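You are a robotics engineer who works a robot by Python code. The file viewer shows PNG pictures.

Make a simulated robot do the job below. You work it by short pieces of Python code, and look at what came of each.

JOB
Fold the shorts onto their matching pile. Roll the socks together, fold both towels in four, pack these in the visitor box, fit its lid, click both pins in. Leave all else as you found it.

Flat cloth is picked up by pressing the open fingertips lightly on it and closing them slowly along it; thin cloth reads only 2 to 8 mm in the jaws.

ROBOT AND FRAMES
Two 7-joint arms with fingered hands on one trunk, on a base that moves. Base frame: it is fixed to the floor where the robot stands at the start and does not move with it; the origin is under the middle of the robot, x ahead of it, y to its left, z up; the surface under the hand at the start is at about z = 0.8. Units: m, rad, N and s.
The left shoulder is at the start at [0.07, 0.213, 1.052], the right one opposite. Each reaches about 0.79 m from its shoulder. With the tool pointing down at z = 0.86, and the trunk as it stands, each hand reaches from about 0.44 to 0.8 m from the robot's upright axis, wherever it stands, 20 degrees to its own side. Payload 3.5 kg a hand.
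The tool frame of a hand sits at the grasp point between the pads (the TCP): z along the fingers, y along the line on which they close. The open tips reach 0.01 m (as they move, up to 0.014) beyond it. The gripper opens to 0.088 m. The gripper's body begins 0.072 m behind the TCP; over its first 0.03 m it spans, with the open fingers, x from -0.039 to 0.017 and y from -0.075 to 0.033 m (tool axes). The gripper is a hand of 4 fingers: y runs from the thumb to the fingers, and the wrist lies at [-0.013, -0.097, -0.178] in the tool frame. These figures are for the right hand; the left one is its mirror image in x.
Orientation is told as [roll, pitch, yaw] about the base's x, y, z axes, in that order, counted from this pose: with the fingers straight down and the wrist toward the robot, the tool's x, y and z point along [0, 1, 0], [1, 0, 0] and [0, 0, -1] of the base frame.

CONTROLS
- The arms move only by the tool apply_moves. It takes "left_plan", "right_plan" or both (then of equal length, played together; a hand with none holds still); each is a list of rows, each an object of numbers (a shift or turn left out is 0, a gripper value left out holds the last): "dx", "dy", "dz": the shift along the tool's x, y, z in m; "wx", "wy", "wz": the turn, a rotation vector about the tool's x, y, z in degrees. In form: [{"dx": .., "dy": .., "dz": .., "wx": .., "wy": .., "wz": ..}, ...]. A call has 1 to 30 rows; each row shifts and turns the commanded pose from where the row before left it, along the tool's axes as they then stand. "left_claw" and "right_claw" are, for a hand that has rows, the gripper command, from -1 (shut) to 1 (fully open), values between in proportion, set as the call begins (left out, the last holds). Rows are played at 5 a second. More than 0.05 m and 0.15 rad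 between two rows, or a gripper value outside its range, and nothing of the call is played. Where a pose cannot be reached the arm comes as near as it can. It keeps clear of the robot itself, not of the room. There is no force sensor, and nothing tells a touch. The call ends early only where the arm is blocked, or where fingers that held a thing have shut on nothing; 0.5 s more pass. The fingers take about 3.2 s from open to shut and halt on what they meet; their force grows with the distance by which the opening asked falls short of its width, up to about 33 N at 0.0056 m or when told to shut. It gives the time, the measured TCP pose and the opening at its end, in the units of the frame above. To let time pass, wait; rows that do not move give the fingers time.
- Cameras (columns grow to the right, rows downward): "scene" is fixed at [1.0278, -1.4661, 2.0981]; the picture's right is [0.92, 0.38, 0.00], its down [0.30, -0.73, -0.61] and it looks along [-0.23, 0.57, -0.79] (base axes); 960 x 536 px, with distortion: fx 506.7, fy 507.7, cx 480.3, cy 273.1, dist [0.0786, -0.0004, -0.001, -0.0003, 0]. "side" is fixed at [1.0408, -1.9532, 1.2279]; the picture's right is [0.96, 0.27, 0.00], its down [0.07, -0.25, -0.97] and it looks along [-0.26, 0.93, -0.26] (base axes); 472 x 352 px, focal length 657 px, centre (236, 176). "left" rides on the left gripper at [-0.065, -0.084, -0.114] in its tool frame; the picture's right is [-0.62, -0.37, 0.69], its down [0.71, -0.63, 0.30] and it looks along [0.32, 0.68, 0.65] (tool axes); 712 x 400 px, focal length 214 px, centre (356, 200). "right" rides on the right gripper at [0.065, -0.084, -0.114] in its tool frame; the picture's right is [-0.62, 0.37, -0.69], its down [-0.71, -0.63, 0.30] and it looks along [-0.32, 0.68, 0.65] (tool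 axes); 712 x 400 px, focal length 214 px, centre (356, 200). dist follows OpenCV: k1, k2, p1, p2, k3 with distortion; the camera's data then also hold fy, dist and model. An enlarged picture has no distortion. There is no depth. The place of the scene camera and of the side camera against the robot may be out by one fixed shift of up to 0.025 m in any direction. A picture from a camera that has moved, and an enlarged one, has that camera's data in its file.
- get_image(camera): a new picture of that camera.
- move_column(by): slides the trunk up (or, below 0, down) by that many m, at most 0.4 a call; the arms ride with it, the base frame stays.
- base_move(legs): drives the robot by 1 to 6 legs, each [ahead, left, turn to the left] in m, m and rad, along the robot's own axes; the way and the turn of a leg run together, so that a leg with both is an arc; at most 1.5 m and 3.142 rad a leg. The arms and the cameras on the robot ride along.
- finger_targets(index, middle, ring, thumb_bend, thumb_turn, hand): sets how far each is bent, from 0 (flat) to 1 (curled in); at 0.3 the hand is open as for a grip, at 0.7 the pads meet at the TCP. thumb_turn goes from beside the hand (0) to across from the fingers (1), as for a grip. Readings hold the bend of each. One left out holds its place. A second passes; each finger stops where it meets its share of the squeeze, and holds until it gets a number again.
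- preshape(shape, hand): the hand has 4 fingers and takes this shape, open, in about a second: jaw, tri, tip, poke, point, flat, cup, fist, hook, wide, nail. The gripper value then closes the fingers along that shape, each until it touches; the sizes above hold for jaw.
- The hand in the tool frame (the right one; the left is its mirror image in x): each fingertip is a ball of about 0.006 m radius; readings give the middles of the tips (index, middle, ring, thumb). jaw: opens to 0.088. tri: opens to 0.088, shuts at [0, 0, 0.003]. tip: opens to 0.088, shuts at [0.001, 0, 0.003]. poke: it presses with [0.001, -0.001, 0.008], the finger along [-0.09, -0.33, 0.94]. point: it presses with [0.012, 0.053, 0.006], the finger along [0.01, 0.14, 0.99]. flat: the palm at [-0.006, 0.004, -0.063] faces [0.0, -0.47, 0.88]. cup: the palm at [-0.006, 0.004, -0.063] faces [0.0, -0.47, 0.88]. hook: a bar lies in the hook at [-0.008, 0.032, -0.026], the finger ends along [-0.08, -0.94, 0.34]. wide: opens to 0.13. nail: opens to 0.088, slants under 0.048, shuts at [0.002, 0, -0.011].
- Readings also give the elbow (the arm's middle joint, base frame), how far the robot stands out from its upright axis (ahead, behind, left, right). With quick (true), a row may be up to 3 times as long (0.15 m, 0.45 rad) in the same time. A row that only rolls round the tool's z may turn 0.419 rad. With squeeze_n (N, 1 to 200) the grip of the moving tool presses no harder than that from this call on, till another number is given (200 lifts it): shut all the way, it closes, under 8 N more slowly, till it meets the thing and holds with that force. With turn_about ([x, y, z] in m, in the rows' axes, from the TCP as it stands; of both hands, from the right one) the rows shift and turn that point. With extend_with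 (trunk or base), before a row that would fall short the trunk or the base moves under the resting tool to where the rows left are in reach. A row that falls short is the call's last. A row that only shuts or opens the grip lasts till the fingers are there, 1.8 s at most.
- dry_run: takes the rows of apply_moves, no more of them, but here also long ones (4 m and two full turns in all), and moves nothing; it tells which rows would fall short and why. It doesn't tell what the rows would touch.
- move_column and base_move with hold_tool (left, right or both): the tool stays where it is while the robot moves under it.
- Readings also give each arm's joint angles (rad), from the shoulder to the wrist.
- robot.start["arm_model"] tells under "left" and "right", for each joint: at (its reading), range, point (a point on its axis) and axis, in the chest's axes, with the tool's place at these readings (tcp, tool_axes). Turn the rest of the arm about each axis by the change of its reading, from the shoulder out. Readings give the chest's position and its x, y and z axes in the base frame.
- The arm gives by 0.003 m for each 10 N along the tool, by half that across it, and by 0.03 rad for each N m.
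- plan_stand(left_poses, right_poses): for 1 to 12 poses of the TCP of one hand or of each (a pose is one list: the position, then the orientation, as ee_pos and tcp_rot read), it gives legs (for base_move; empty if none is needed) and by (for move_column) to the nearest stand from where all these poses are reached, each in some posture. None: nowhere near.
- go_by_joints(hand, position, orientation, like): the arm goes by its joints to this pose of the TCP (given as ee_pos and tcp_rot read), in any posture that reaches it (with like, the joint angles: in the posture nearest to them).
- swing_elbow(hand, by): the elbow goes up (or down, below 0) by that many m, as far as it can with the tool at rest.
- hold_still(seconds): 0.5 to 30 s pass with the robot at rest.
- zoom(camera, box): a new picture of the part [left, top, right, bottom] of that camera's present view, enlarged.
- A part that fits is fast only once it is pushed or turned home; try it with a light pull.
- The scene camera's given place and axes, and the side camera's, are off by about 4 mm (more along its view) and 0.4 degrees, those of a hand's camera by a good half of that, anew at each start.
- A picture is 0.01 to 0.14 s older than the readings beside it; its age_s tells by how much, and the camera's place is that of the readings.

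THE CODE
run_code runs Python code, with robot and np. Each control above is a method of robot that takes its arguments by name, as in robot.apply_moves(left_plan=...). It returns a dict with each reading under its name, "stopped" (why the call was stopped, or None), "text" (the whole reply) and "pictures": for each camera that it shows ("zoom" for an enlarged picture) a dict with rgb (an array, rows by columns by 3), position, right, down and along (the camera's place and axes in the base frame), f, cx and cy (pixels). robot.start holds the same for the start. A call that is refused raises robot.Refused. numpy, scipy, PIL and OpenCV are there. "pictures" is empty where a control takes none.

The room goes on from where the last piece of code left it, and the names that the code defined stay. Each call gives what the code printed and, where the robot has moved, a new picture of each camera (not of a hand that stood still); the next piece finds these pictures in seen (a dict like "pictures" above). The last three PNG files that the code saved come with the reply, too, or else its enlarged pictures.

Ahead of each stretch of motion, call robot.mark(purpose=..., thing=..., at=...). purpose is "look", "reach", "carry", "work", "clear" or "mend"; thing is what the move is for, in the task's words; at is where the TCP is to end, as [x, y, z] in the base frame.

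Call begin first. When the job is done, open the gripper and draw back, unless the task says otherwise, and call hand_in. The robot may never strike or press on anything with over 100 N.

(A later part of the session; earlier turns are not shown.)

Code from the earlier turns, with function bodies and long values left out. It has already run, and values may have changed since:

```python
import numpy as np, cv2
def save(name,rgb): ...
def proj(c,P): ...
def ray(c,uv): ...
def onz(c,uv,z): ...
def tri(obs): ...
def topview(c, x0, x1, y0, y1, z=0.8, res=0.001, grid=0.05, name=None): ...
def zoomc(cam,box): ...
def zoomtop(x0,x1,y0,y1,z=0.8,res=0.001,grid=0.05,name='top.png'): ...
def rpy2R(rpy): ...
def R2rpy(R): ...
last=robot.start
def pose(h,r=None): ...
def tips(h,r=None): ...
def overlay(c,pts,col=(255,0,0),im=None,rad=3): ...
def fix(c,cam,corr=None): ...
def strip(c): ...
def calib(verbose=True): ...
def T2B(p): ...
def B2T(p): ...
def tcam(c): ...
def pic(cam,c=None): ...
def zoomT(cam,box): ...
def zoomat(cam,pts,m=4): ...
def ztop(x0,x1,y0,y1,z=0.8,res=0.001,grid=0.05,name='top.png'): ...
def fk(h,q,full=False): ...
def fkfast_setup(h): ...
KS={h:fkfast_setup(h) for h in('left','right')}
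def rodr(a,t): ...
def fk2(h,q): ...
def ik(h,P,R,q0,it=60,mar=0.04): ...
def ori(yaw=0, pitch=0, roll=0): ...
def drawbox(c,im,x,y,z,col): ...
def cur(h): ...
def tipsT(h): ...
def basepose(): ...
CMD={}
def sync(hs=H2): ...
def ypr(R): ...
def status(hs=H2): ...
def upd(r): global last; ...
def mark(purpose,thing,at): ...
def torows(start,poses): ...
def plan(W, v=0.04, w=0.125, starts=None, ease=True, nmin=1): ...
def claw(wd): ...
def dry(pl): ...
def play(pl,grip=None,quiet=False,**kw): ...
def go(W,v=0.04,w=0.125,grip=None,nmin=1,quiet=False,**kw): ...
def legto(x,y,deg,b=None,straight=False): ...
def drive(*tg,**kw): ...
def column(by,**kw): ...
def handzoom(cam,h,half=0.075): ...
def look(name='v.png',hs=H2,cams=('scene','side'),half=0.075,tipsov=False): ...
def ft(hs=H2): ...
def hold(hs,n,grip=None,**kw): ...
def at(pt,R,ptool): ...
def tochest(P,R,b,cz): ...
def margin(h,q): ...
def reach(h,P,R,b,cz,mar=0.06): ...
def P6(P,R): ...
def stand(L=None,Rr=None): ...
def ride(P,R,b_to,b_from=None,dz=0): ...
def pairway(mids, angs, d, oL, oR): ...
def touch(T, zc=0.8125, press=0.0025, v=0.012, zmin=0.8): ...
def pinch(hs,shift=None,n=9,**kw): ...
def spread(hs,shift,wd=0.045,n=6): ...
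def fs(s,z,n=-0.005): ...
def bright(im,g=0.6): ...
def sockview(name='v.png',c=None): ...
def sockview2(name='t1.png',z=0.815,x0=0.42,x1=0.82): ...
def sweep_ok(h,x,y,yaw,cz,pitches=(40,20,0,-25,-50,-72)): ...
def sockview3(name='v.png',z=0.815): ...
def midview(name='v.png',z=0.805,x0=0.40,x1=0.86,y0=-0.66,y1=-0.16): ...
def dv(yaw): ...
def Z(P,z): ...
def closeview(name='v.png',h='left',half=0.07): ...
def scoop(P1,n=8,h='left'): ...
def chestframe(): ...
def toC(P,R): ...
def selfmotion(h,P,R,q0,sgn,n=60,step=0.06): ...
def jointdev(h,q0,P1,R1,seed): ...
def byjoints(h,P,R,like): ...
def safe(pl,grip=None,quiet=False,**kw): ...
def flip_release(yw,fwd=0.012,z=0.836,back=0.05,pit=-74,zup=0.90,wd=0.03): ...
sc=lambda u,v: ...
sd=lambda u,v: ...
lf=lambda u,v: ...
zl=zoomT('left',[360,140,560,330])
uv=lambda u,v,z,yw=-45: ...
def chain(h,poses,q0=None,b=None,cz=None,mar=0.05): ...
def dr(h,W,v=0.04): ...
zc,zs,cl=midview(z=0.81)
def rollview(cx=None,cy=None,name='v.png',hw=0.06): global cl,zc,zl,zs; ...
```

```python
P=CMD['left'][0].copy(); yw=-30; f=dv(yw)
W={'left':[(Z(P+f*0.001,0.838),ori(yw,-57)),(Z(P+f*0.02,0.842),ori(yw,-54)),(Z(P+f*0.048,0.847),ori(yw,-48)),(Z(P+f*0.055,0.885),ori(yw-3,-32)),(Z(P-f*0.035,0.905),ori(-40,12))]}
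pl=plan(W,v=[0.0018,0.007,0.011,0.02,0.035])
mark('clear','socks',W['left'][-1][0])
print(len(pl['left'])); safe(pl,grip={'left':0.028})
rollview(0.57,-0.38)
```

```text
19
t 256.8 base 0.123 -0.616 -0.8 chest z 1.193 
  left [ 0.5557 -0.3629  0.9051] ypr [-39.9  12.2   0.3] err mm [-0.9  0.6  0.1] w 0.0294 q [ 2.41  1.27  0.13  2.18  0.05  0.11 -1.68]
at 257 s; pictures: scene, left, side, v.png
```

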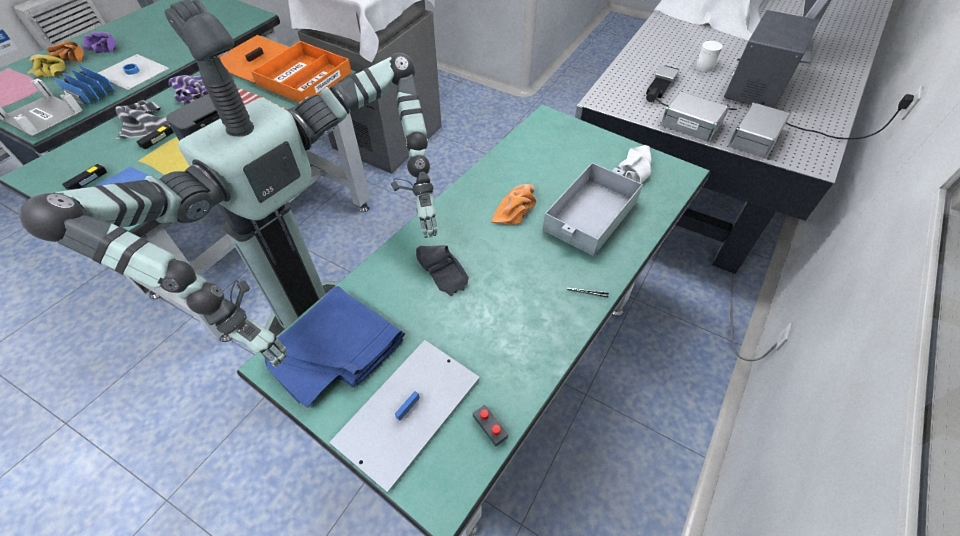

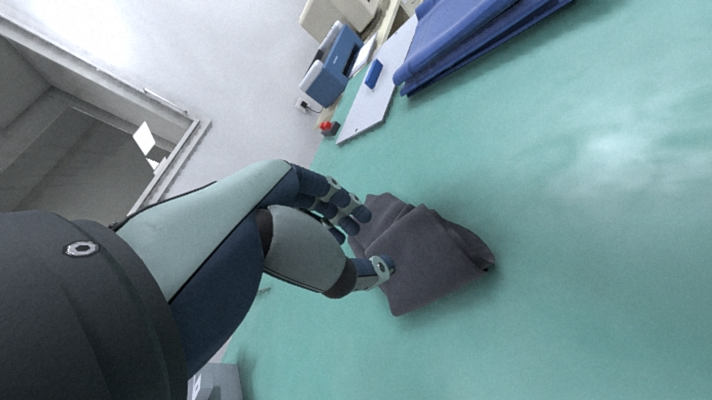

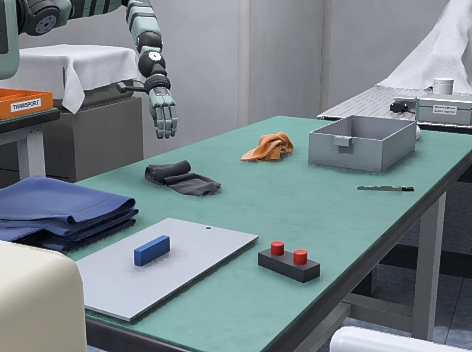

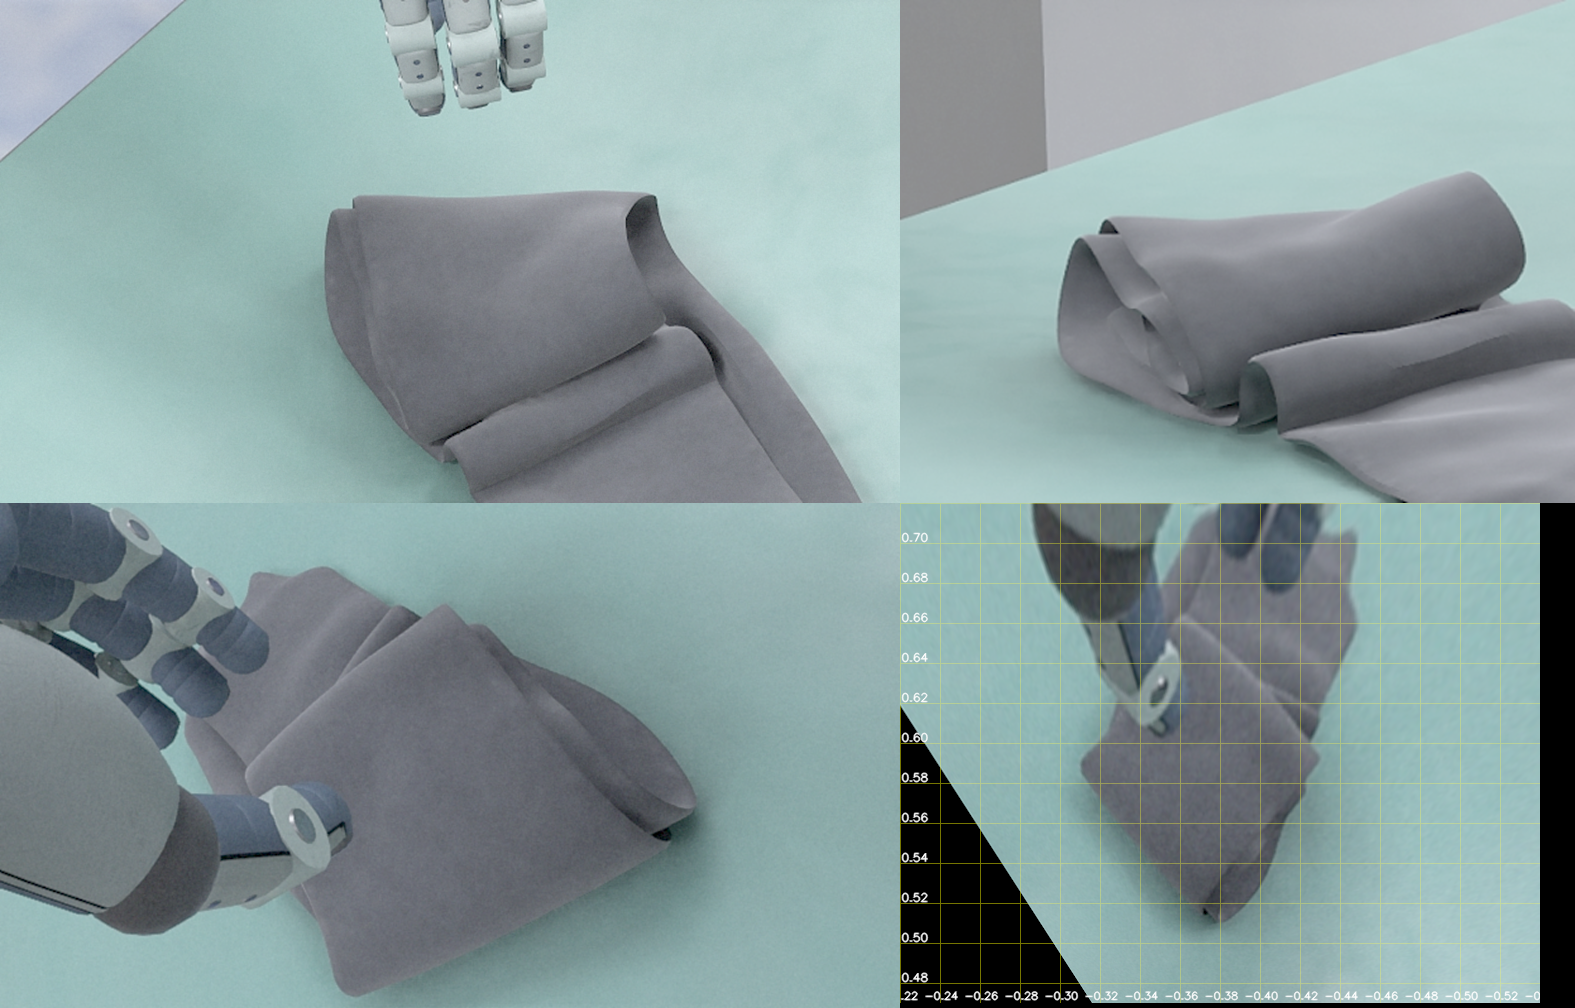

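```python
for n,L in dict(RRout=[sc(355,198),sd(1108,218),lf(668,838)],RRin=[sc(332,211),sd(1080,238),lf(693,805)],FR=[sc(425,445),sd(1200,392),lf(443,606)],LT=[sc(645,194),sd(1475,173)],LT2=[sc(645,194),lf(250,770)],FL=[sc(663,325),sd(1522,265)],RL=[sc(655,200),lf(345,990)]).items():
    P,r=tri(L); print(n,P.round(4),np.round(r,4))
zc2,zs2,cl2=midview(z=0.812)
```

```text
RRout [ 0.5181 -0.3721  0.8226] [0.0051 0.0062 0.0044]
RRin [ 0.5151 -0.3801  0.82  ] [0.004  0.0054 0.0041]
FR [ 0.5986 -0.4349  0.8111] [0.0007 0.0027 0.0021]
LT [ 0.6068 -0.3348  0.843 ] [0.0012 0.0012]
LT2 [ 0.6168 -0.3527  0.8593] [0.0069 0.0069]
FL [ 0.6395 -0.3656  0.8312] [0.0001 0.0001]
RL [ 0.5942 -0.3118  0.8126] [0.0024 0.0024]
at 257 s; pictures: v.png
```

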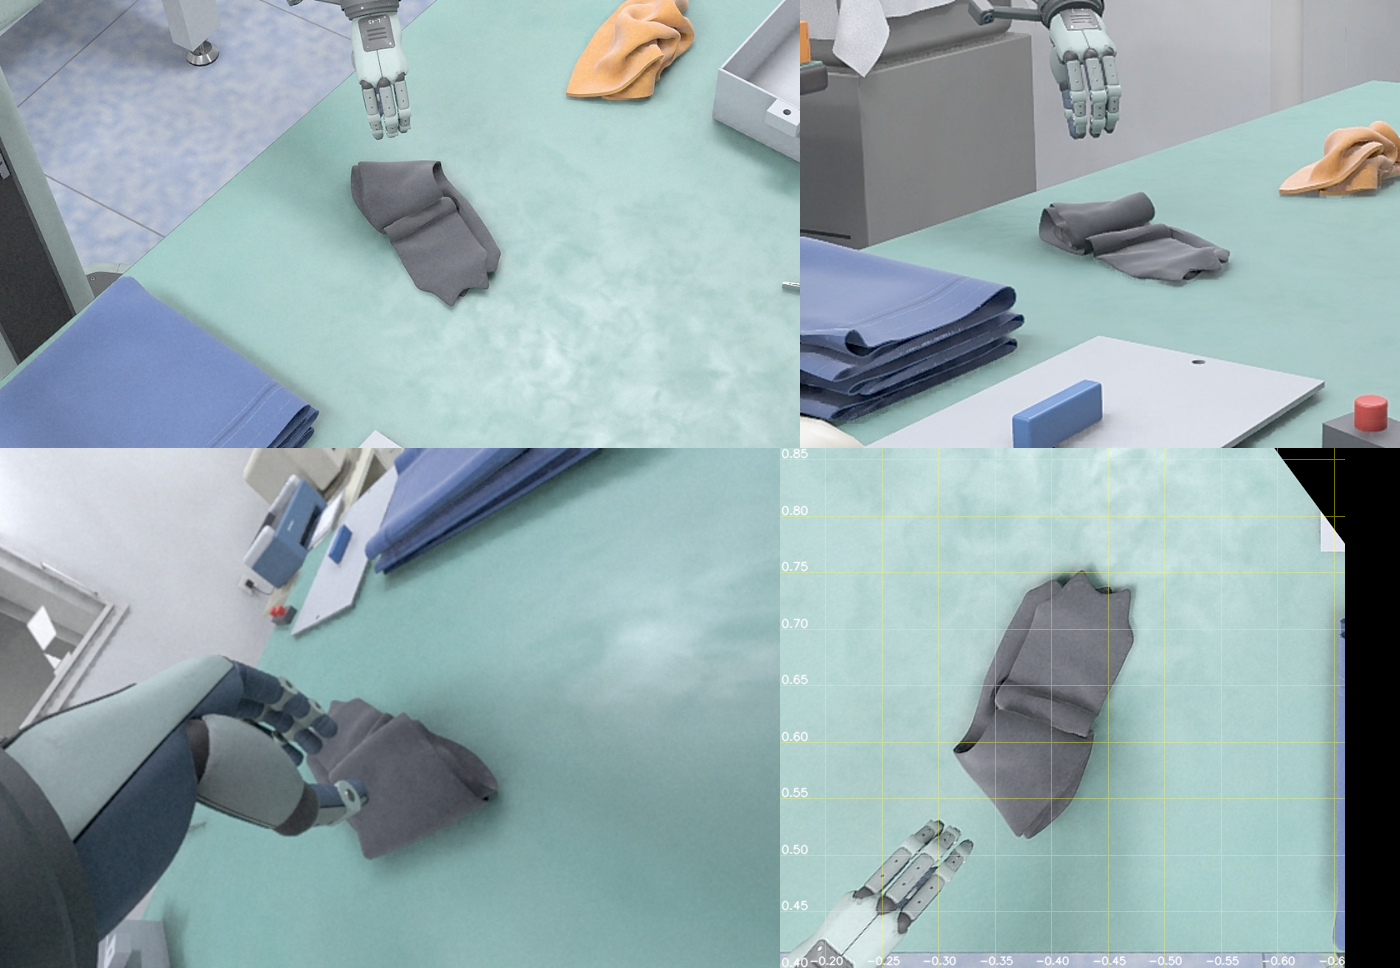

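```python
def flipposes(rear,yw0,front,yw1,r=0.05):
    rear=np.array(list(rear)+[0.]); front=np.array(list(front)+[0.])
    return [(Z(rear-dv(yw0)*0.005,0.85),ori(yw0,30)),(Z(rear-dv(yw0)*0.002,0.8245),ori(yw0,36)),(Z(rear+dv(yw0)*0.03,0.816),ori(yw0,36)),(Z(front-dv(yw0)*0.03,0.855),ori(yw0,10)),(Z(front,0.868),ori((yw0+yw1)/2,-15)),(Z(front+dv(yw1)*0.03,0.855),ori(yw1,-40)),(Z(front+dv(yw1)*r,0.835),ori(yw1,-58)),(Z(front+dv(yw1)*(r+0.05),0.85),ori(yw1,-48))]
PB=flipposes((0.555,-0.344),-48,(0.62,-0.40),-20)
PC=flipposes((0.61,-0.395),-28,(0.655,-0.41),-20)
rg=KS['left'][5]; q0=np.array(last['left_joint angles']); res=[]
for bx in (0.16,0.2,0.24,0.28):
  for by in (-0.6,-0.55,-0.5,-0.45,-0.4):
    if np.hypot(bx-0.495,by+0.818)<0.372: continue
    for th in (-20,0,20):
      for cz in (1.193,):
        out=chain('left',PB+PC,[2.3,1.0,0.05,2.08,0.12,-0.13,-1.85],(bx,by,th),cz,mar=0.1)
        e=max(o[1] for o in out); Q=np.array([o[0] for o in out])
        res.append((e>1e-3,round(Q[:,1].max(),2),round(Q[:,0].max(),2),round(Q[:,3].min(),2),round(Q[:,3].max(),2),bx,by,th,round(e,4)))
for r in sorted(res)[:25]: print(r)
```

```text
(np.False_, np.float64(1.22), np.float64(2.07), np.float64(0.6), np.float64(2.34), 0.24, -0.5, 0, np.float64(0.0003))
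(np.False_, np.float64(1.33), np.float64(2.08), np.float64(0.26), np.float64(2.22), 0.2, -0.55, 0, np.float64(0.0003))
(np.False_, np.float64(1.67), np.float64(2.87), np.float64(0.36), np.float64(2.3), 0.16, -0.55, -20, np.float64(0.0003))
(np.False_, np.float64(1.86), np.float64(2.87), np.float64(0.97), np.float64(2.25), 0.16, -0.6, -20, np.float64(0.0002))
(np.False_, np.float64(2.15), np.float64(2.87), np.float64(1.22), np.float64(2.41), 0.2, -0.55, -20, np.float64(0.0003))
(np.True_, np.float64(0.42), np.float64(1.71), np.float64(0.69), np.float64(1.93), 0.16, -0.4, 20, np.float64(0.2246))
(np.True_, np.float64(0.48), np.float64(1.72), np.float64(0.7), np.float64(2.06), 0.2, -0.4, 20, np.float64(0.1333))
(np.True_, np.float64(0.54), np.float64(1.73), np.float64(0.77), np.float64(2.17), 0.24, -0.4, 20, np.float64(0.1215))
(np.True_, np.float64(0.54), np.float64(1.78), np.float64(0.68), np.float64(1.93), 0.16, -0.45, 20, np.float64(0.1946))
(np.True_, np.float64(0.6), np.float64(1.73), np.float64(0.9), np.float64(2.28), 0.28, -0.4, 20, np.float64(0.0936))
(np.True_, np.float64(0.61), np.float64(1.81), np.float64(0.71), np.float64(2.06), 0.2, -0.45, 20, np.float64(0.1365))
(np.True_, np.float64(0.65), np.float64(1.83), np.float64(0.61), np.float64(1.9), 0.16, -0.5, 20, np.float64(0.1606))
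(np.True_, np.float64(0.68), np.float64(1.84), np.float64(0.8), np.float64(2.18), 0.24, -0.45, 20, np.float64(0.1078))
(np.True_, np.float64(0.7), np.float64(2.08), np.float64(0.73), np.float64(2.41), 0.28, -0.4, 0, np.float64(0.0396))
(np.True_, np.float64(0.73), np.float64(1.87), np.float64(0.61), np.float64(2.03), 0.2, -0.5, 20, np.float64(0.1468))
(np.True_, np.float64(0.75), np.float64(1.86), np.float64(0.68), np.float64(1.88), 0.16, -0.55, 20, np.float64(0.1279))
(np.True_, np.float64(0.75), np.float64(1.87), np.float64(0.83), np.float64(2.28), 0.28, -0.45, 20, np.float64(0.0731))
(np.True_, np.float64(0.8), np.float64(1.83), np.float64(0.35), np.float64(2.16), 0.16, -0.4, 0, np.float64(0.0865))
(np.True_, np.float64(0.8), np.float64(1.91), np.float64(0.64), np.float64(2.15), 0.24, -0.5, 20, np.float64(0.0763))
(np.True_, np.float64(0.82), np.float64(2.29), np.float64(0.83), np.float64(2.41), 0.28, -0.45, 0, np.float64(0.0124))
(np.True_, np.float64(0.83), np.float64(1.91), np.float64(0.87), np.float64(2.01), 0.2, -0.55, 20, np.float64(0.1147))
(np.True_, np.float64(0.83), np.float64(2.03), np.float64(0.13), np.float64(1.76), 0.16, -0.6, 20, np.float64(0.0998))
(np.True_, np.float64(0.84), np.float64(2.14), np.float64(0.36), np.float64(2.27), 0.2, -0.4, 0, np.float64(0.0578))
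(np.True_, np.float64(0.86), np.float64(2.17), np.float64(0.71), np.float64(2.35), 0.24, -0.4, 0, np.float64(0.0547))
(np.True_, np.float64(0.89), np.float64(1.95), np.float64(0.76), np.float64(2.25), 0.28, -0.5, 20, np.float64(0.0555))
at 257 s; pictures: none, as the robot has not moved
```

```python
out=chain('left',PB+PC,[2.3,1.0,0.05,2.08,0.12,-0.13,-1.85],(0.24,-0.52,-2),1.193,mar=0.1)
for q,e in out: print(q.round(2),round(e,4))
rear=np.array([0.555,-0.344,0]); yw=-48
mark('reach','socks',Z(rear,0.8245))
drive((0.24,-0.52,-2),hold_tool='left')
```

```text
[ 2.34  1.74 -0.28  2.31 -0.28 -0.05 -2.44] 0.0001
[ 2.43  1.94 -0.34  2.16 -0.18 -0.22 -2.54] 0.0
[ 2.61  2.06 -0.41  2.13 -0.06 -0.15 -2.57] 0.0001
[ 2.87  2.23 -0.08  2.36  0.84  0.48 -2.11] 0.028
[ 2.87  2.47  0.07  2.41  1.36  0.84 -1.69] 0.1262
[ 2.87  2.47 -0.55  2.41 -0.29  1.5  -2.9 ] 0.1694
[ 2.87  2.47 -0.59  2.41 -0.31  1.47 -2.9 ] 0.223
[ 2.87  2.47 -0.55  2.41 -0.27  1.29 -2.9 ] 0.2318
[ 2.66  2.32 -0.44  2.36 -0.18  0.45 -2.7 ] 0.0001
[ 2.63  2.39 -0.47  2.22 -0.24  0.21 -2.77] 0.0001
[ 2.76  2.46 -0.5   2.14 -0.19  0.25 -2.77] 0.0
[ 2.87  2.47 -0.22  2.39  0.51  0.87 -2.28] 0.021
[ 2.87  2.47 -0.38  2.41  0.21  1.13 -2.46] 0.1103
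[ 2.87  2.47 -0.45  2.41  0.11  1.41 -2.53] 0.1929
[ 2.87  2.47 -0.47  2.41  0.11  1.44 -2.53] 0.2457
[ 2.87  2.47 -0.41  2.36  0.11  1.39 -2.57] 0.2632
t 259.6 base 0.195 -0.559 -1.4 chest z 1.193 
  left [ 0.5552 -0.3636  0.9052] ypr [-40.2  12.    0.2] err mm [0. 0. 0.] w 0.0294 q [ 2.46  1.38  0.03  2.48  0.08  0.4  -1.77]
  right [ 0.6359 -0.9009  0.9938] ypr [ 8.5 -0.2  0.3] err mm [0. 0. 0.] w 0.0447 q [ 2.86  0.92 -0.06  2.17  0.38  0.08 -0.9 ]
at 260 s; pictures: scene, right, side
```

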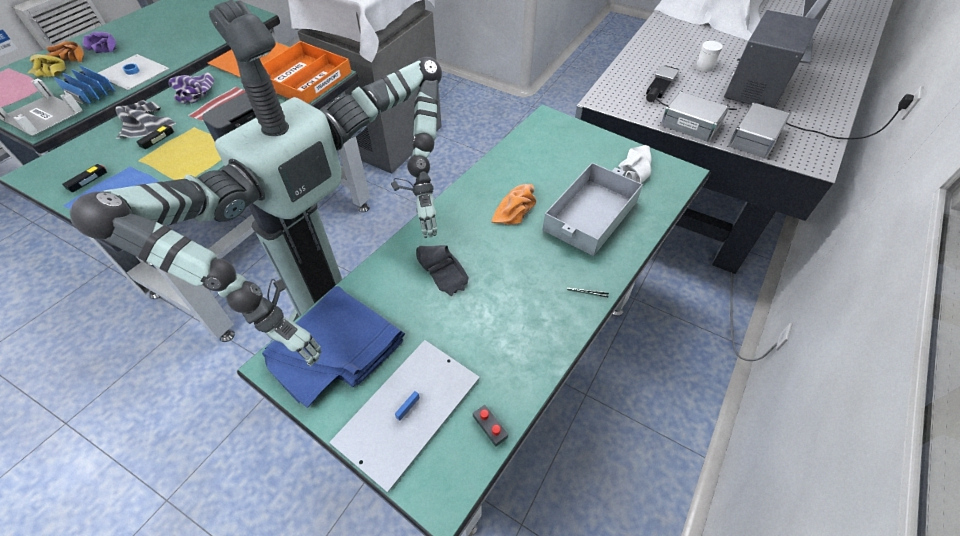

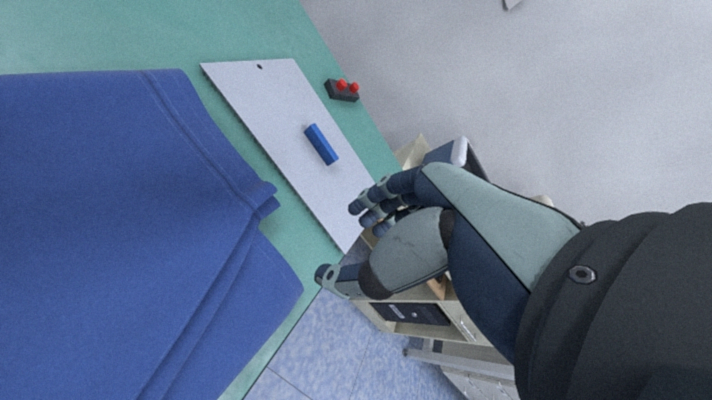

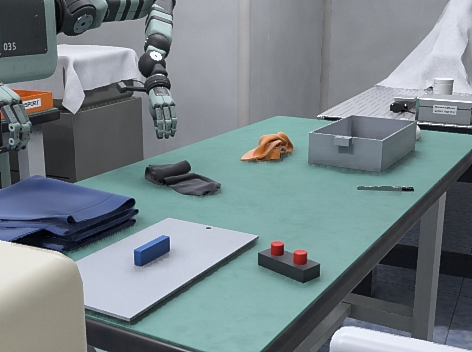

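```python
for yw0,p0 in [(-48,36),(-42,32),(-40,28)]:
    PB=flipposes((0.555,-0.344),yw0,(0.62,-0.40),-22)
    PB[0]=(PB[0][0],ori(yw0,p0-6)); PB[1]=(PB[1][0],ori(yw0,p0)); PB[2]=(PB[2][0],ori(yw0,p0))
    dr('left',PB)
    fine=plan({'left':PB},v=0.02)['left']
    out=chain('left',fine,last['left_joint angles'],mar=0.02)
    for q,e in out[::3]: print('   ',q.round(2),round(e,4))
```

```text
21 every row is in reach
left fingertips at the last pose, as now bent (base frame): [[0.588, -0.612, 0.834], [0.596, -0.6, 0.834], [0.606, -0.591, 0.836], [0.569, -0.592, 0.865]]
    [ 2.61  1.43 -0.2   2.43 -0.02  0.3  -1.91] 0.0
    [ 2.65  1.73 -0.46  2.11 -0.23 -0.21 -2.3 ] 0.0001
    [ 2.86  1.96 -0.52  2.01 -0.01 -0.17 -2.39] 0.0
    [ 2.95  2.41  0.13  2.17  1.1   0.34 -2.22] 0.025
    [ 2.95  2.3   0.04  2.29  1.1   0.58 -1.89] 0.084
    [ 2.95  2.17  0.06  2.28  1.31  0.54 -1.43] 0.1689
    [ 2.95  2.1   0.03  2.23  1.31  0.44 -1.26] 0.2223
    [ 2.95  2.55 -0.49  2.32 -0.2   1.45 -2.98] 0.2232
20 every row is in reach
left fingertips at the last pose, as now bent (base frame): [[0.588, -0.612, 0.833], [0.596, -0.6, 0.833], [0.606, -0.59, 0.835], [0.569, -0.592, 0.864]]
    [ 2.6   1.45 -0.18  2.44  0.02  0.33 -1.89] 0.0
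    [ 2.62  1.71 -0.46  2.19 -0.27 -0.02 -2.28] 0.0
    [ 2.84  1.95 -0.51  2.09 -0.03  0.02 -2.36] 0.0
    [ 2.95  2.36  0.07  2.24  1.04  0.49 -2.06] 0.0317
    [ 2.95  2.07 -0.12  2.32  0.96  0.59 -1.64] 0.1155
    [ 2.95  2.55 -0.06  2.26  0.96  0.95 -2.03] 0.1601
    [ 2.95  2.55 -0.49  2.34 -0.22  1.51 -2.98] 0.2034
    [ 2.95  2.55 -0.47  2.32 -0.19  1.36 -2.98] 0.2284
19 every row is in reach
left fingertips at the last pose, as now bent (base frame): [[0.588, -0.612, 0.833], [0.596, -0.6, 0.833], [0.606, -0.59, 0.836], [0.569, -0.592, 0.865]]
    [ 2.58  1.46 -0.14  2.45  0.05  0.35 -1.87] 0.0001
    [ 2.6   1.71 -0.41  2.23 -0.21  0.08 -2.26] 0.0
    [ 2.86  1.96 -0.47  2.14  0.06  0.16 -2.31] 0.0
    [ 2.95  2.37  0.04  2.28  1.02  0.59 -2.01] 0.0423
    [ 2.95  2.05 -0.13  2.32  0.99  0.6  -1.55] 0.1347
    [ 2.95  2.08 -0.15  2.26  0.99  0.6  -1.47] 0.1864
    [ 2.95  2.55  0.05  2.36  1.45  0.93 -1.47] 0.2442
    [ 2.95  2.55  0.11  2.43  1.45  0.9  -1.46] 0.2576
at 260 s; pictures: scene, side
```

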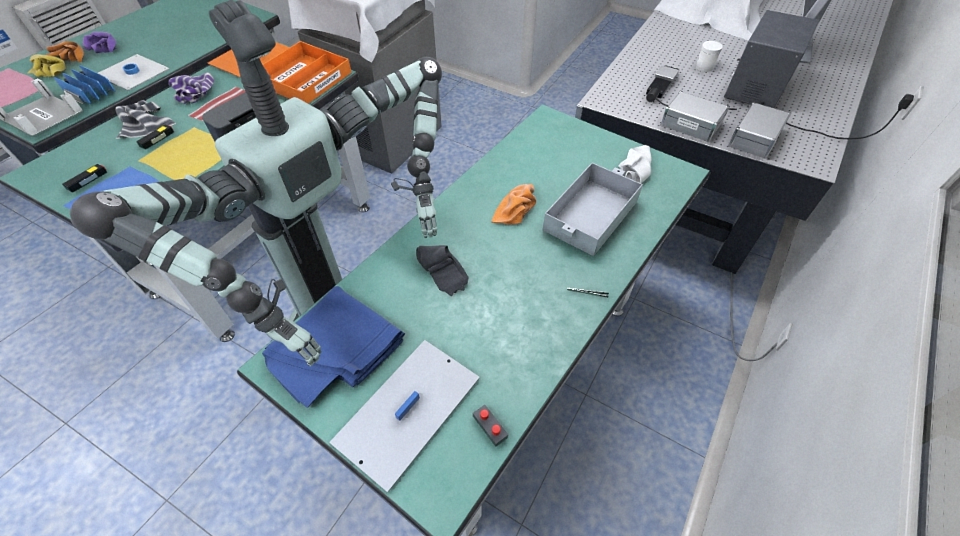

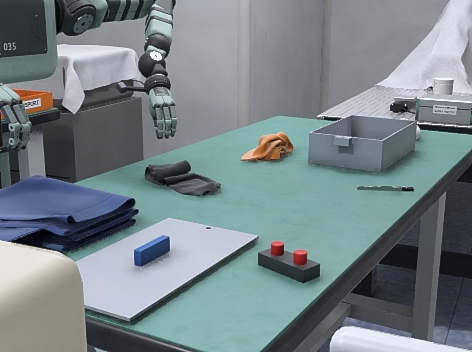

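```python
P,R=cur('left')
for sgn in(-1,):
    o=selfmotion('left',P,R,last['left_joint angles'],sgn,n=25,step=0.1)
    for q,el in o[::3]: print(q.round(2),el.round(3))
PB=flipposes((0.555,-0.344),-46,(0.62,-0.40),-22)
fine=plan({'left':PB},v=0.02)['left']
for k in (4,8,12):
    print(k); out=chain('left',fine,o[k][0],mar=0.02)
    for q,e in out[::3]: print('   ',q.round(2),round(e,4))
print(last['left_elbow'] if 'left_elbow' in last else [k for k in last])
```

```text
[ 2.41  1.36  0.07  2.47  0.06  0.4  -1.76] [0.131 0.503 0.028]
[ 2.3   1.47  0.26  2.47  0.2   0.4  -1.77] [0.114 0.507 0.004]
[ 2.11  1.51  0.48  2.47  0.25  0.4  -1.77] [ 0.108  0.508 -0.006]
[ 1.9   1.53  0.7   2.47  0.27  0.4  -1.77] [ 0.105  0.508 -0.011]
[ 1.69  1.53  0.92  2.47  0.29  0.4  -1.77] [ 0.103  0.508 -0.014]
[ 1.49  1.54  1.13  2.47  0.3   0.4  -1.77] [ 0.102  0.508 -0.016]
[ 1.28  1.54  1.35  2.47  0.3   0.4  -1.77] [ 0.101  0.508 -0.017]
[ 1.07  1.54  1.56  2.47  0.31  0.4  -1.77] [ 0.1    0.508 -0.019]
[ 0.86  1.54  1.78  2.47  0.32  0.4  -1.78] [ 0.099  0.508 -0.02 ]
4
    [ 2.24  1.64  0.32  2.44  0.23  0.31 -1.93] 0.0001
    [ 2.42  1.88 -0.13  2.13 -0.05 -0.18 -2.36] 0.0002
    [ 2.74  2.06 -0.32  2.02  0.1  -0.14 -2.44] 0.0
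    [ 2.95  2.39  0.1   2.19  1.05  0.37 -2.2 ] 0.0202
    [ 2.95  2.32  0.04  2.3   1.1   0.6  -1.89] 0.0819
    [ 2.95  2.32  0.06  2.27  1.37  0.65 -1.52] 0.1654
    [ 2.95  2.    0.05  2.22  1.37  0.33 -1.12] 0.2384
    [ 2.95  2.05  0.03  2.17  1.37  0.31 -1.13] 0.277
8
    [ 1.93  1.61  0.6   2.44  0.18  0.31 -1.92] 0.0
    [ 1.59  1.35  0.29  2.11 -0.71 -0.12 -2.18] 0.0
    [ 1.38  1.12  0.41  1.98 -0.89 -0.03 -2.1 ] 0.0
    [ 1.93  1.08  0.33  2.2  -0.21  0.27 -1.78] 0.0002
    [ 2.08  0.7   0.46  2.17  0.27  0.32 -1.08] 0.0001
    [ 2.05  0.4   0.56  1.9   0.56 -0.05 -0.67] 0.0
    [ 1.88  0.13  0.55  1.41  0.72 -0.55 -0.64] 0.0001
    [ 1.69 -0.09  0.39  0.93  0.77 -0.94 -0.76] 0.0
12
    [ 1.64  1.6   0.87  2.44  0.17  0.31 -1.92] 0.0
    [ 1.37  1.43  0.58  2.12 -0.59 -0.14 -2.21] 0.0002
    [ 1.27  1.2   0.6   1.99 -0.77 -0.06 -2.14] 0.0
    [ 1.76  1.22  0.62  2.2  -0.03  0.26 -1.84] 0.0001
    [ 1.93  0.87  0.72  2.16  0.49  0.34 -1.15] 0.0001
    [ 1.92  0.53  0.79  1.88  0.78  0.01 -0.77] 0.0
    [ 1.79  0.22  0.76  1.36  0.96 -0.46 -0.78] 0.0001
    [ 1.62 -0.08  0.53  0.8   1.03 -0.88 -0.98] 0.0
[0.3081, -0.137, 1.2189]
at 260 s; pictures: none, as the robot has not moved
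```

```python
yw=-46; rear=np.array([0.555,-0.344,0])
H=Z(rear-dv(yw)*0.018,0.862); RH=ori(yw,34)
q1,e,dev=jointdev('left',np.array(last['left_joint angles']),H,RH,[1.59,1.25,0.29,2.11,-0.71,-0.12,-2.18])
print(q1.round(2),e); print(dev.round(3))
```

```text
[ 1.8   1.51  0.17  2.17 -0.57 -0.19 -2.23] 0.000144548762425802
[[  0.553  -0.362   0.906 -40.105  12.088   0.157]
 [  0.553  -0.367   0.899 -40.775  14.427  -2.27 ]
 [  0.553  -0.369   0.892 -41.281  17.045  -4.079]
 [  0.553  -0.368   0.886 -41.689  19.856  -5.236]
 [  0.553  -0.365   0.881 -42.088  22.778  -5.709]
 [  0.552  -0.36    0.876 -42.589  25.734  -5.463]
 [  0.55   -0.352   0.871 -43.317  28.648  -4.457]
 [  0.547  -0.343   0.866 -44.406  31.44   -2.65 ]
 [  0.543  -0.331   0.862 -45.991  34.025  -0.007]]
at 260 s; pictures: none, as the robot has not moved
```

```python
yw=-45; rear=np.array([0.553,-0.346,0]); f=dv(yw)
H=Z(rear-f*0.016,0.864); RH=ori(yw,34)
mark('reach','socks',Z(rear+f*0.032,0.8285))
byjoints('left',H,RH,[1.55,1.25,0.3,2.11,-0.71,-0.12,-2.18])
FB=[(Z(rear+f*0.002,0.8290),ori(yw,36)),(Z(rear+f*0.032,0.8285),ori(yw,36)),(Z(rear+f*0.043,0.816),ori(yw,36)),((0.590,-0.378,0.840),ori(-40,15)),((0.607,-0.385,0.853),ori(-32,-15)),((0.627,-0.391,0.846),ori(-24,-42)),((0.642,-0.396,0.834),ori(-20,-58)),((0.692,-0.414,0.85),ori(-20,-48))]
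dr('left',FB)
```

```text
t 261.6 base 0.195 -0.559 -1.4 chest z 1.192 
  left [ 0.5416 -0.3338  0.8643] ypr [-44.8  33.9  -0.1] err mm [0. 0. 0.] w 0.0294 q [ 1.82  1.56  0.18  2.2  -0.52 -0.18 -2.26]
19 every row is in reach
left fingertips at the last pose, as now bent (base frame): [[0.574, -0.584, 0.833], [0.582, -0.573, 0.833], [0.592, -0.563, 0.835], [0.555, -0.565, 0.864]]
at 262 s; pictures: scene, left, side
```

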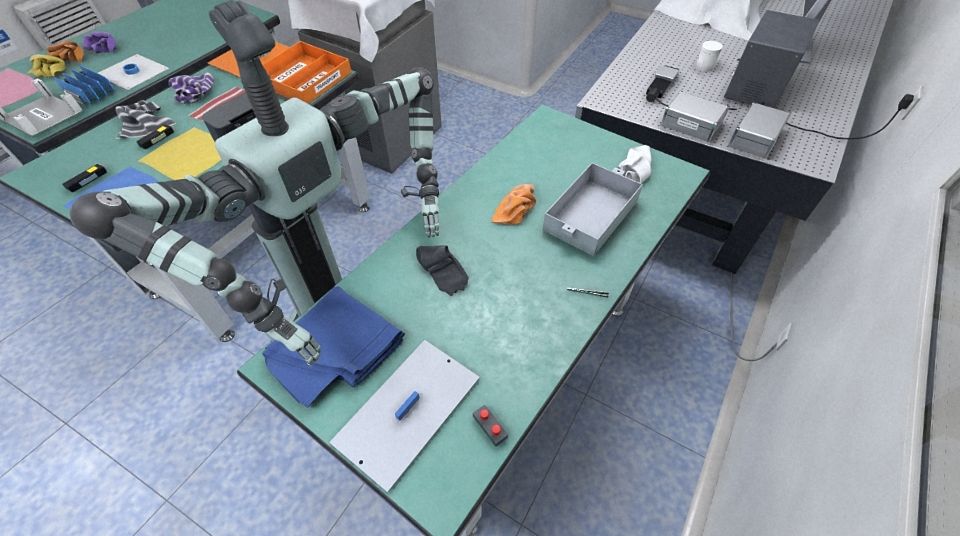

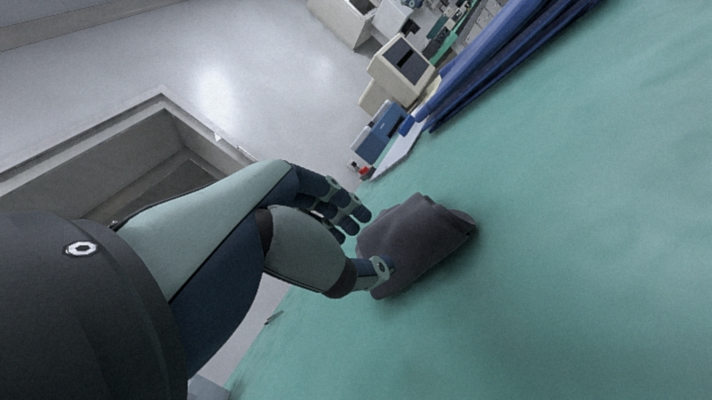

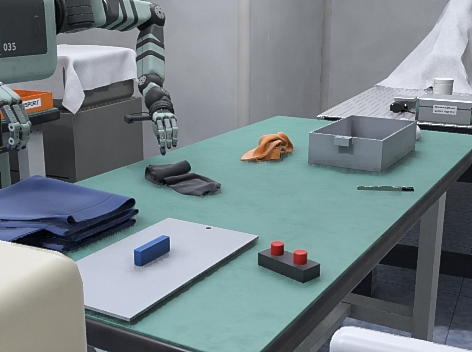

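```python
safe(plan({'left':[(Z(rear-f*0.002,0.8335),ori(yw,36)),(Z(rear+f*0.008,0.8290),ori(yw,36)),(Z(rear+f*0.032,0.8285),ori(yw,36))]},v=[0.008,0.006,0.006]),grip={'left':0.05}); ft(['left'])
dr('left',FB[2:])
rollview(0.58,-0.38)
```

```text
t 264.5 base 0.195 -0.559 -1.4 chest z 1.193 
  left [ 0.5755 -0.3695  0.8285] ypr [-44.8  36.2  -0.2] err mm [-0.1 -0.8 -0. ] w 0.0484 q [ 1.36  1.13  0.4   2.01 -0.96 -0.04 -2.13]
  tips left [[-5.6, 31.2, 3.3], [9.6, 31.6, 2.2], [23.1, 31.0, 0.1], [-0.5, -31.5, 1.1]] z [0.8443 0.8454 0.8467 0.809 ]
17 every row is in reach
left fingertips at the last pose, as now bent (base frame): [[0.58, -0.588, 0.825], [0.588, -0.577, 0.825], [0.598, -0.567, 0.827], [0.549, -0.561, 0.872]]
at 265 s; pictures: scene, left, side, v.png
```

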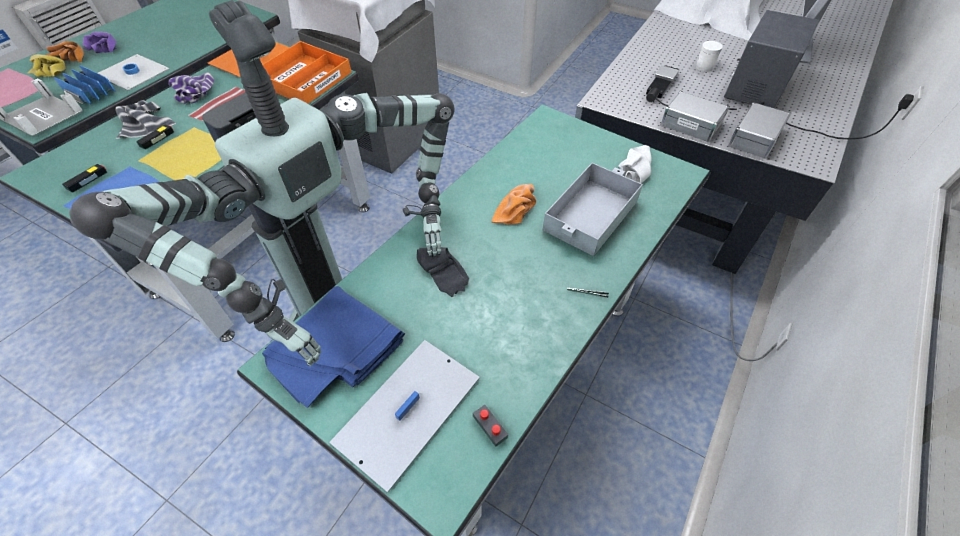

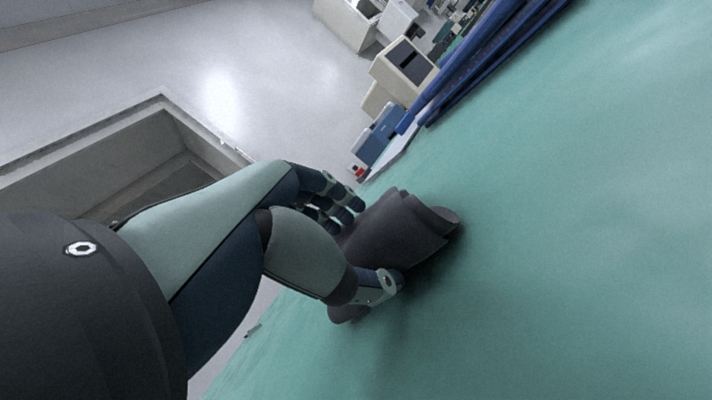

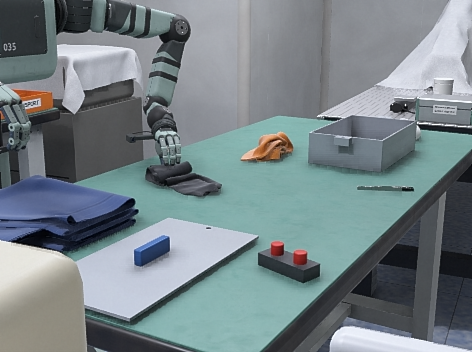

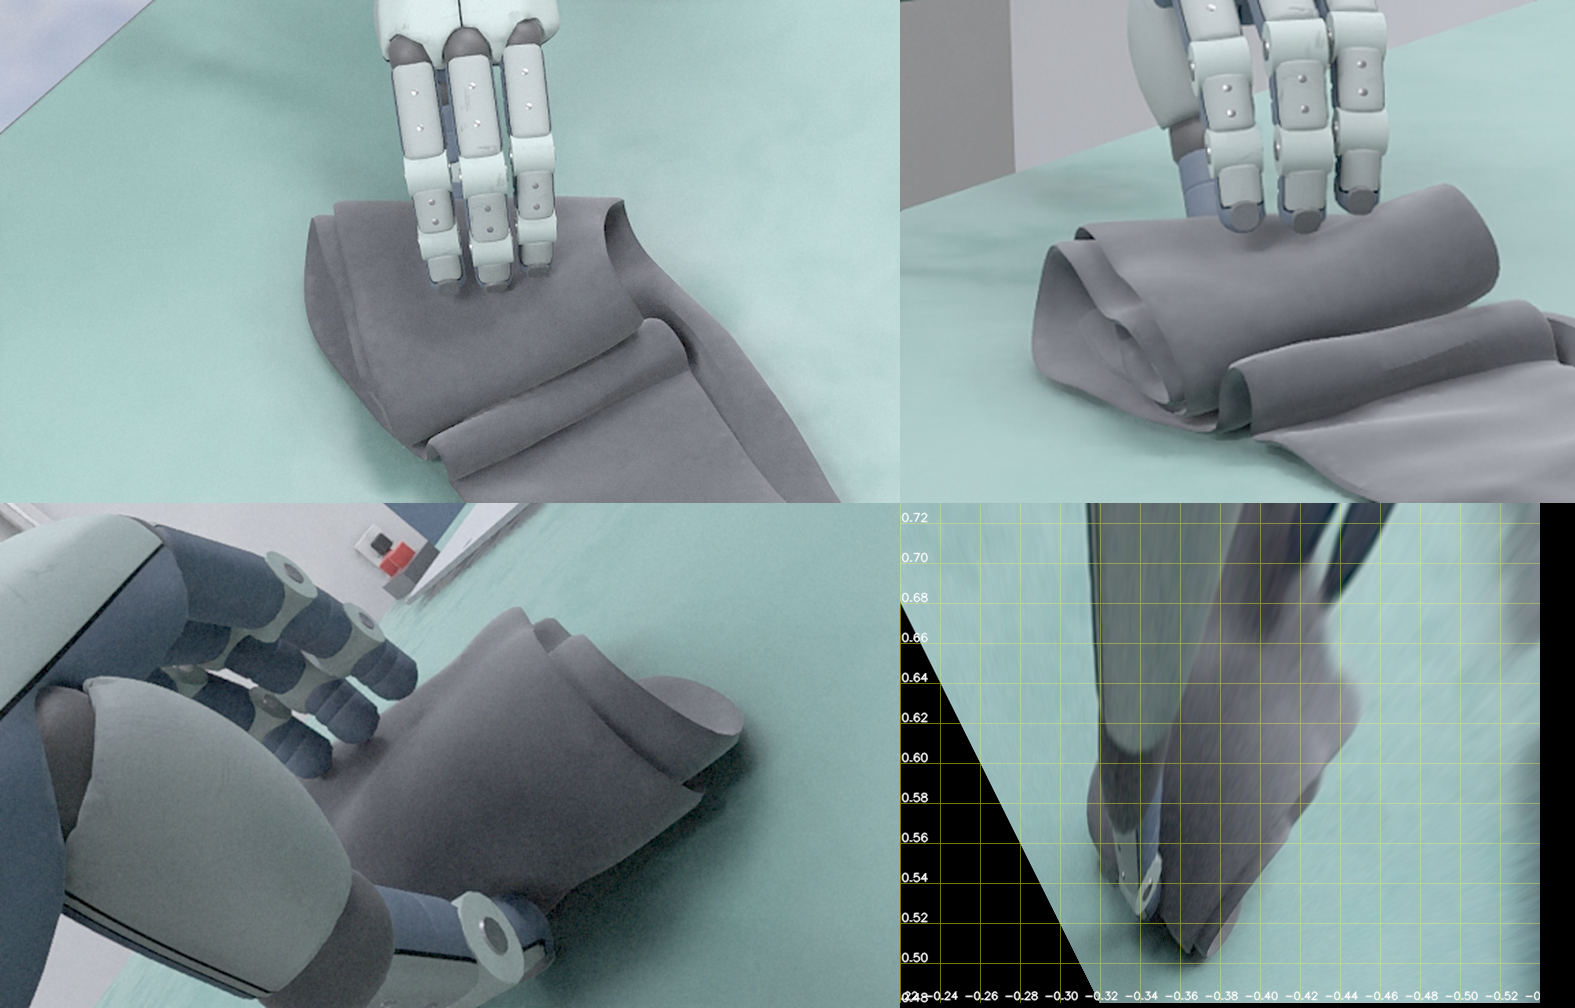

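```python
mark('work','socks',FB[6][0])
scoop(Z(rear+f*0.044,0.8165),n=10)
ok=safe(plan({'left':FB[3:5]},v=0.008))
rollview(0.60,-0.385)
```

```text
t 268.9 base 0.195 -0.559 -1.4 chest z 1.193 
  left [ 0.5841 -0.3776  0.8197] ypr [-45.   36.5   0.1] err mm [-0.  -0.5  3.2] w 0.0000 q [ 1.31  1.07  0.44  1.96 -0.99 -0.01 -2.11]
  tips left [[-5.1, 3.9, 4.3], [8.8, 3.3, 4.9], [23.8, -0.3, 1.0], [0.2, -12.6, 3.7]] z [0.8186 0.8177 0.8188 0.8092]
t 271.5 base 0.195 -0.559 -1.4 chest z 1.194 
  left [ 0.6061 -0.3855  0.853 ] ypr [-32.3 -15.1   0.3] err mm [-0.9 -0.5  0. ] w 0.0000 q [ 2.06  0.59  0.48  2.13  0.42  0.28 -0.85]
at 272 s; pictures: scene, left, side, v.png
```

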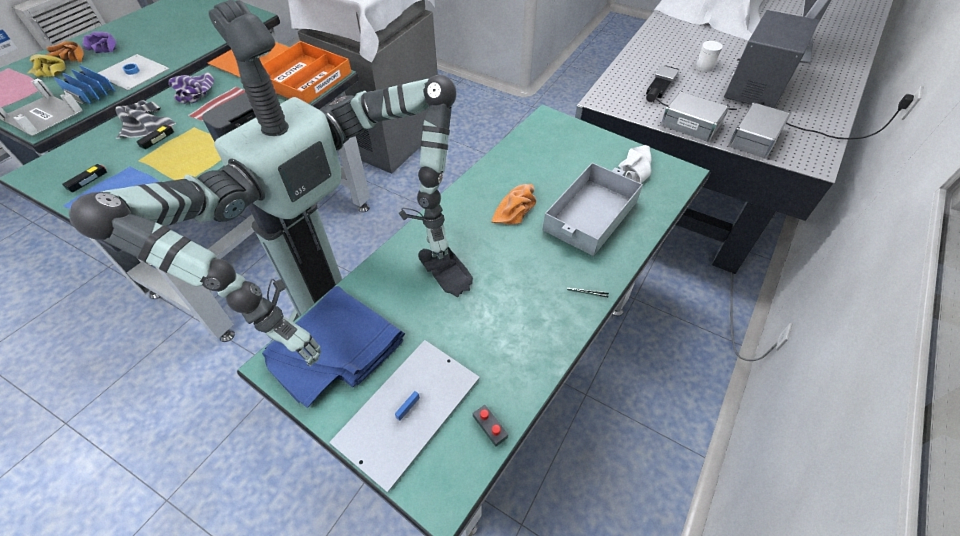

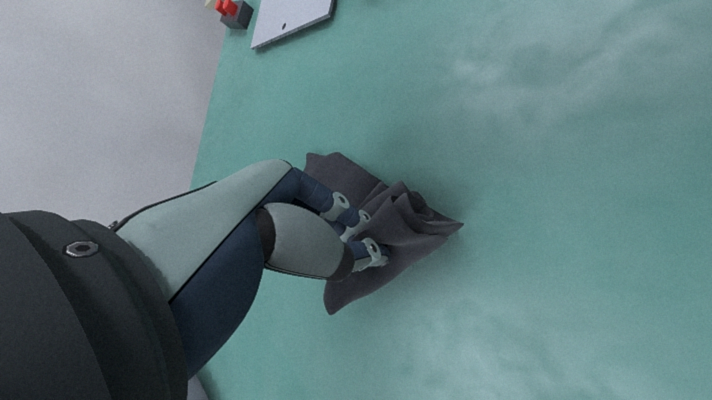

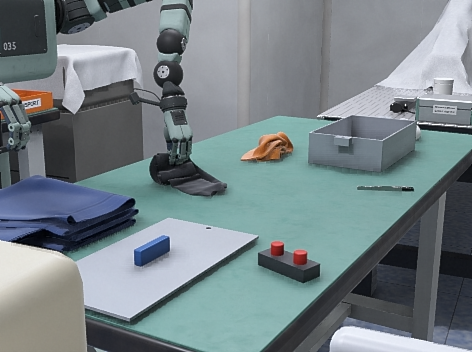

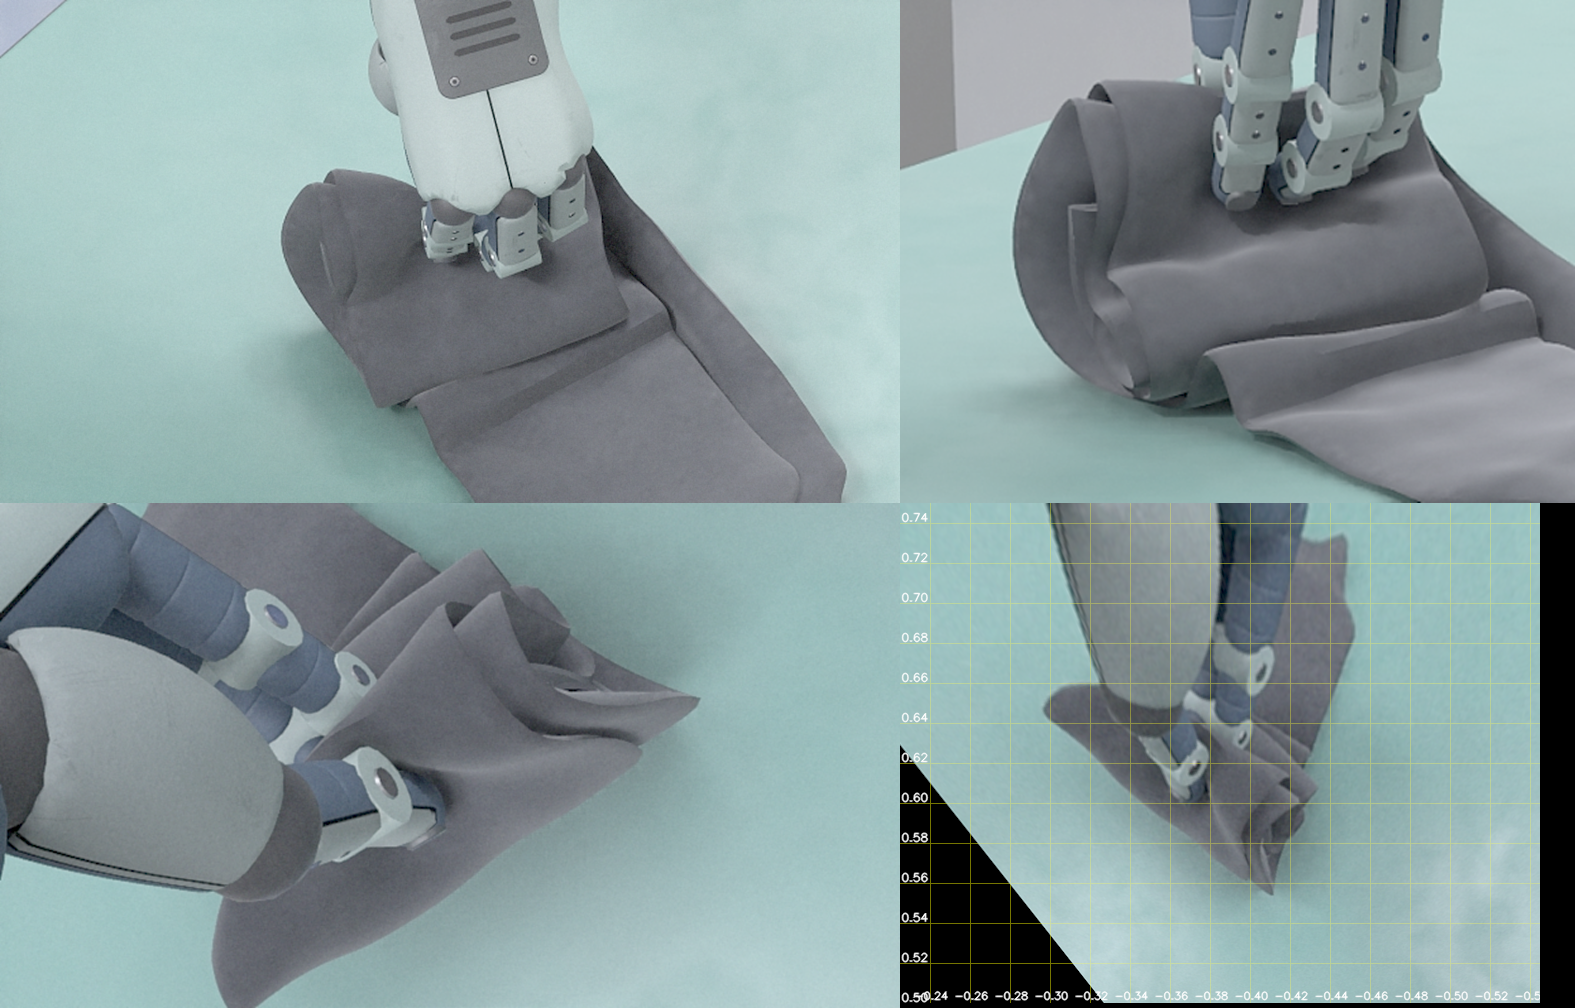

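```python
mark('work','socks',[0.667,-0.407,0.835])
ok=safe(plan({'left':[((0.623,-0.391,0.861),ori(-27,-24)),((0.648,-0.400,0.854),ori(-21,-42)),((0.667,-0.407,0.835),ori(-17,-57))]},v=0.008))
rollview(0.65,-0.40)
```

```text
t 274.2 base 0.195 -0.559 -1.4 chest z 1.194 
  left [ 0.6675 -0.4084  0.835 ] ypr [-16.7 -56.7   0.2] err mm [ 0.5 -1.4  0. ] w 0.0000 q [ 1.7  -0.04  0.39  1.    0.77 -0.94 -0.69]
at 274 s; pictures: scene, left, side, v.png
```

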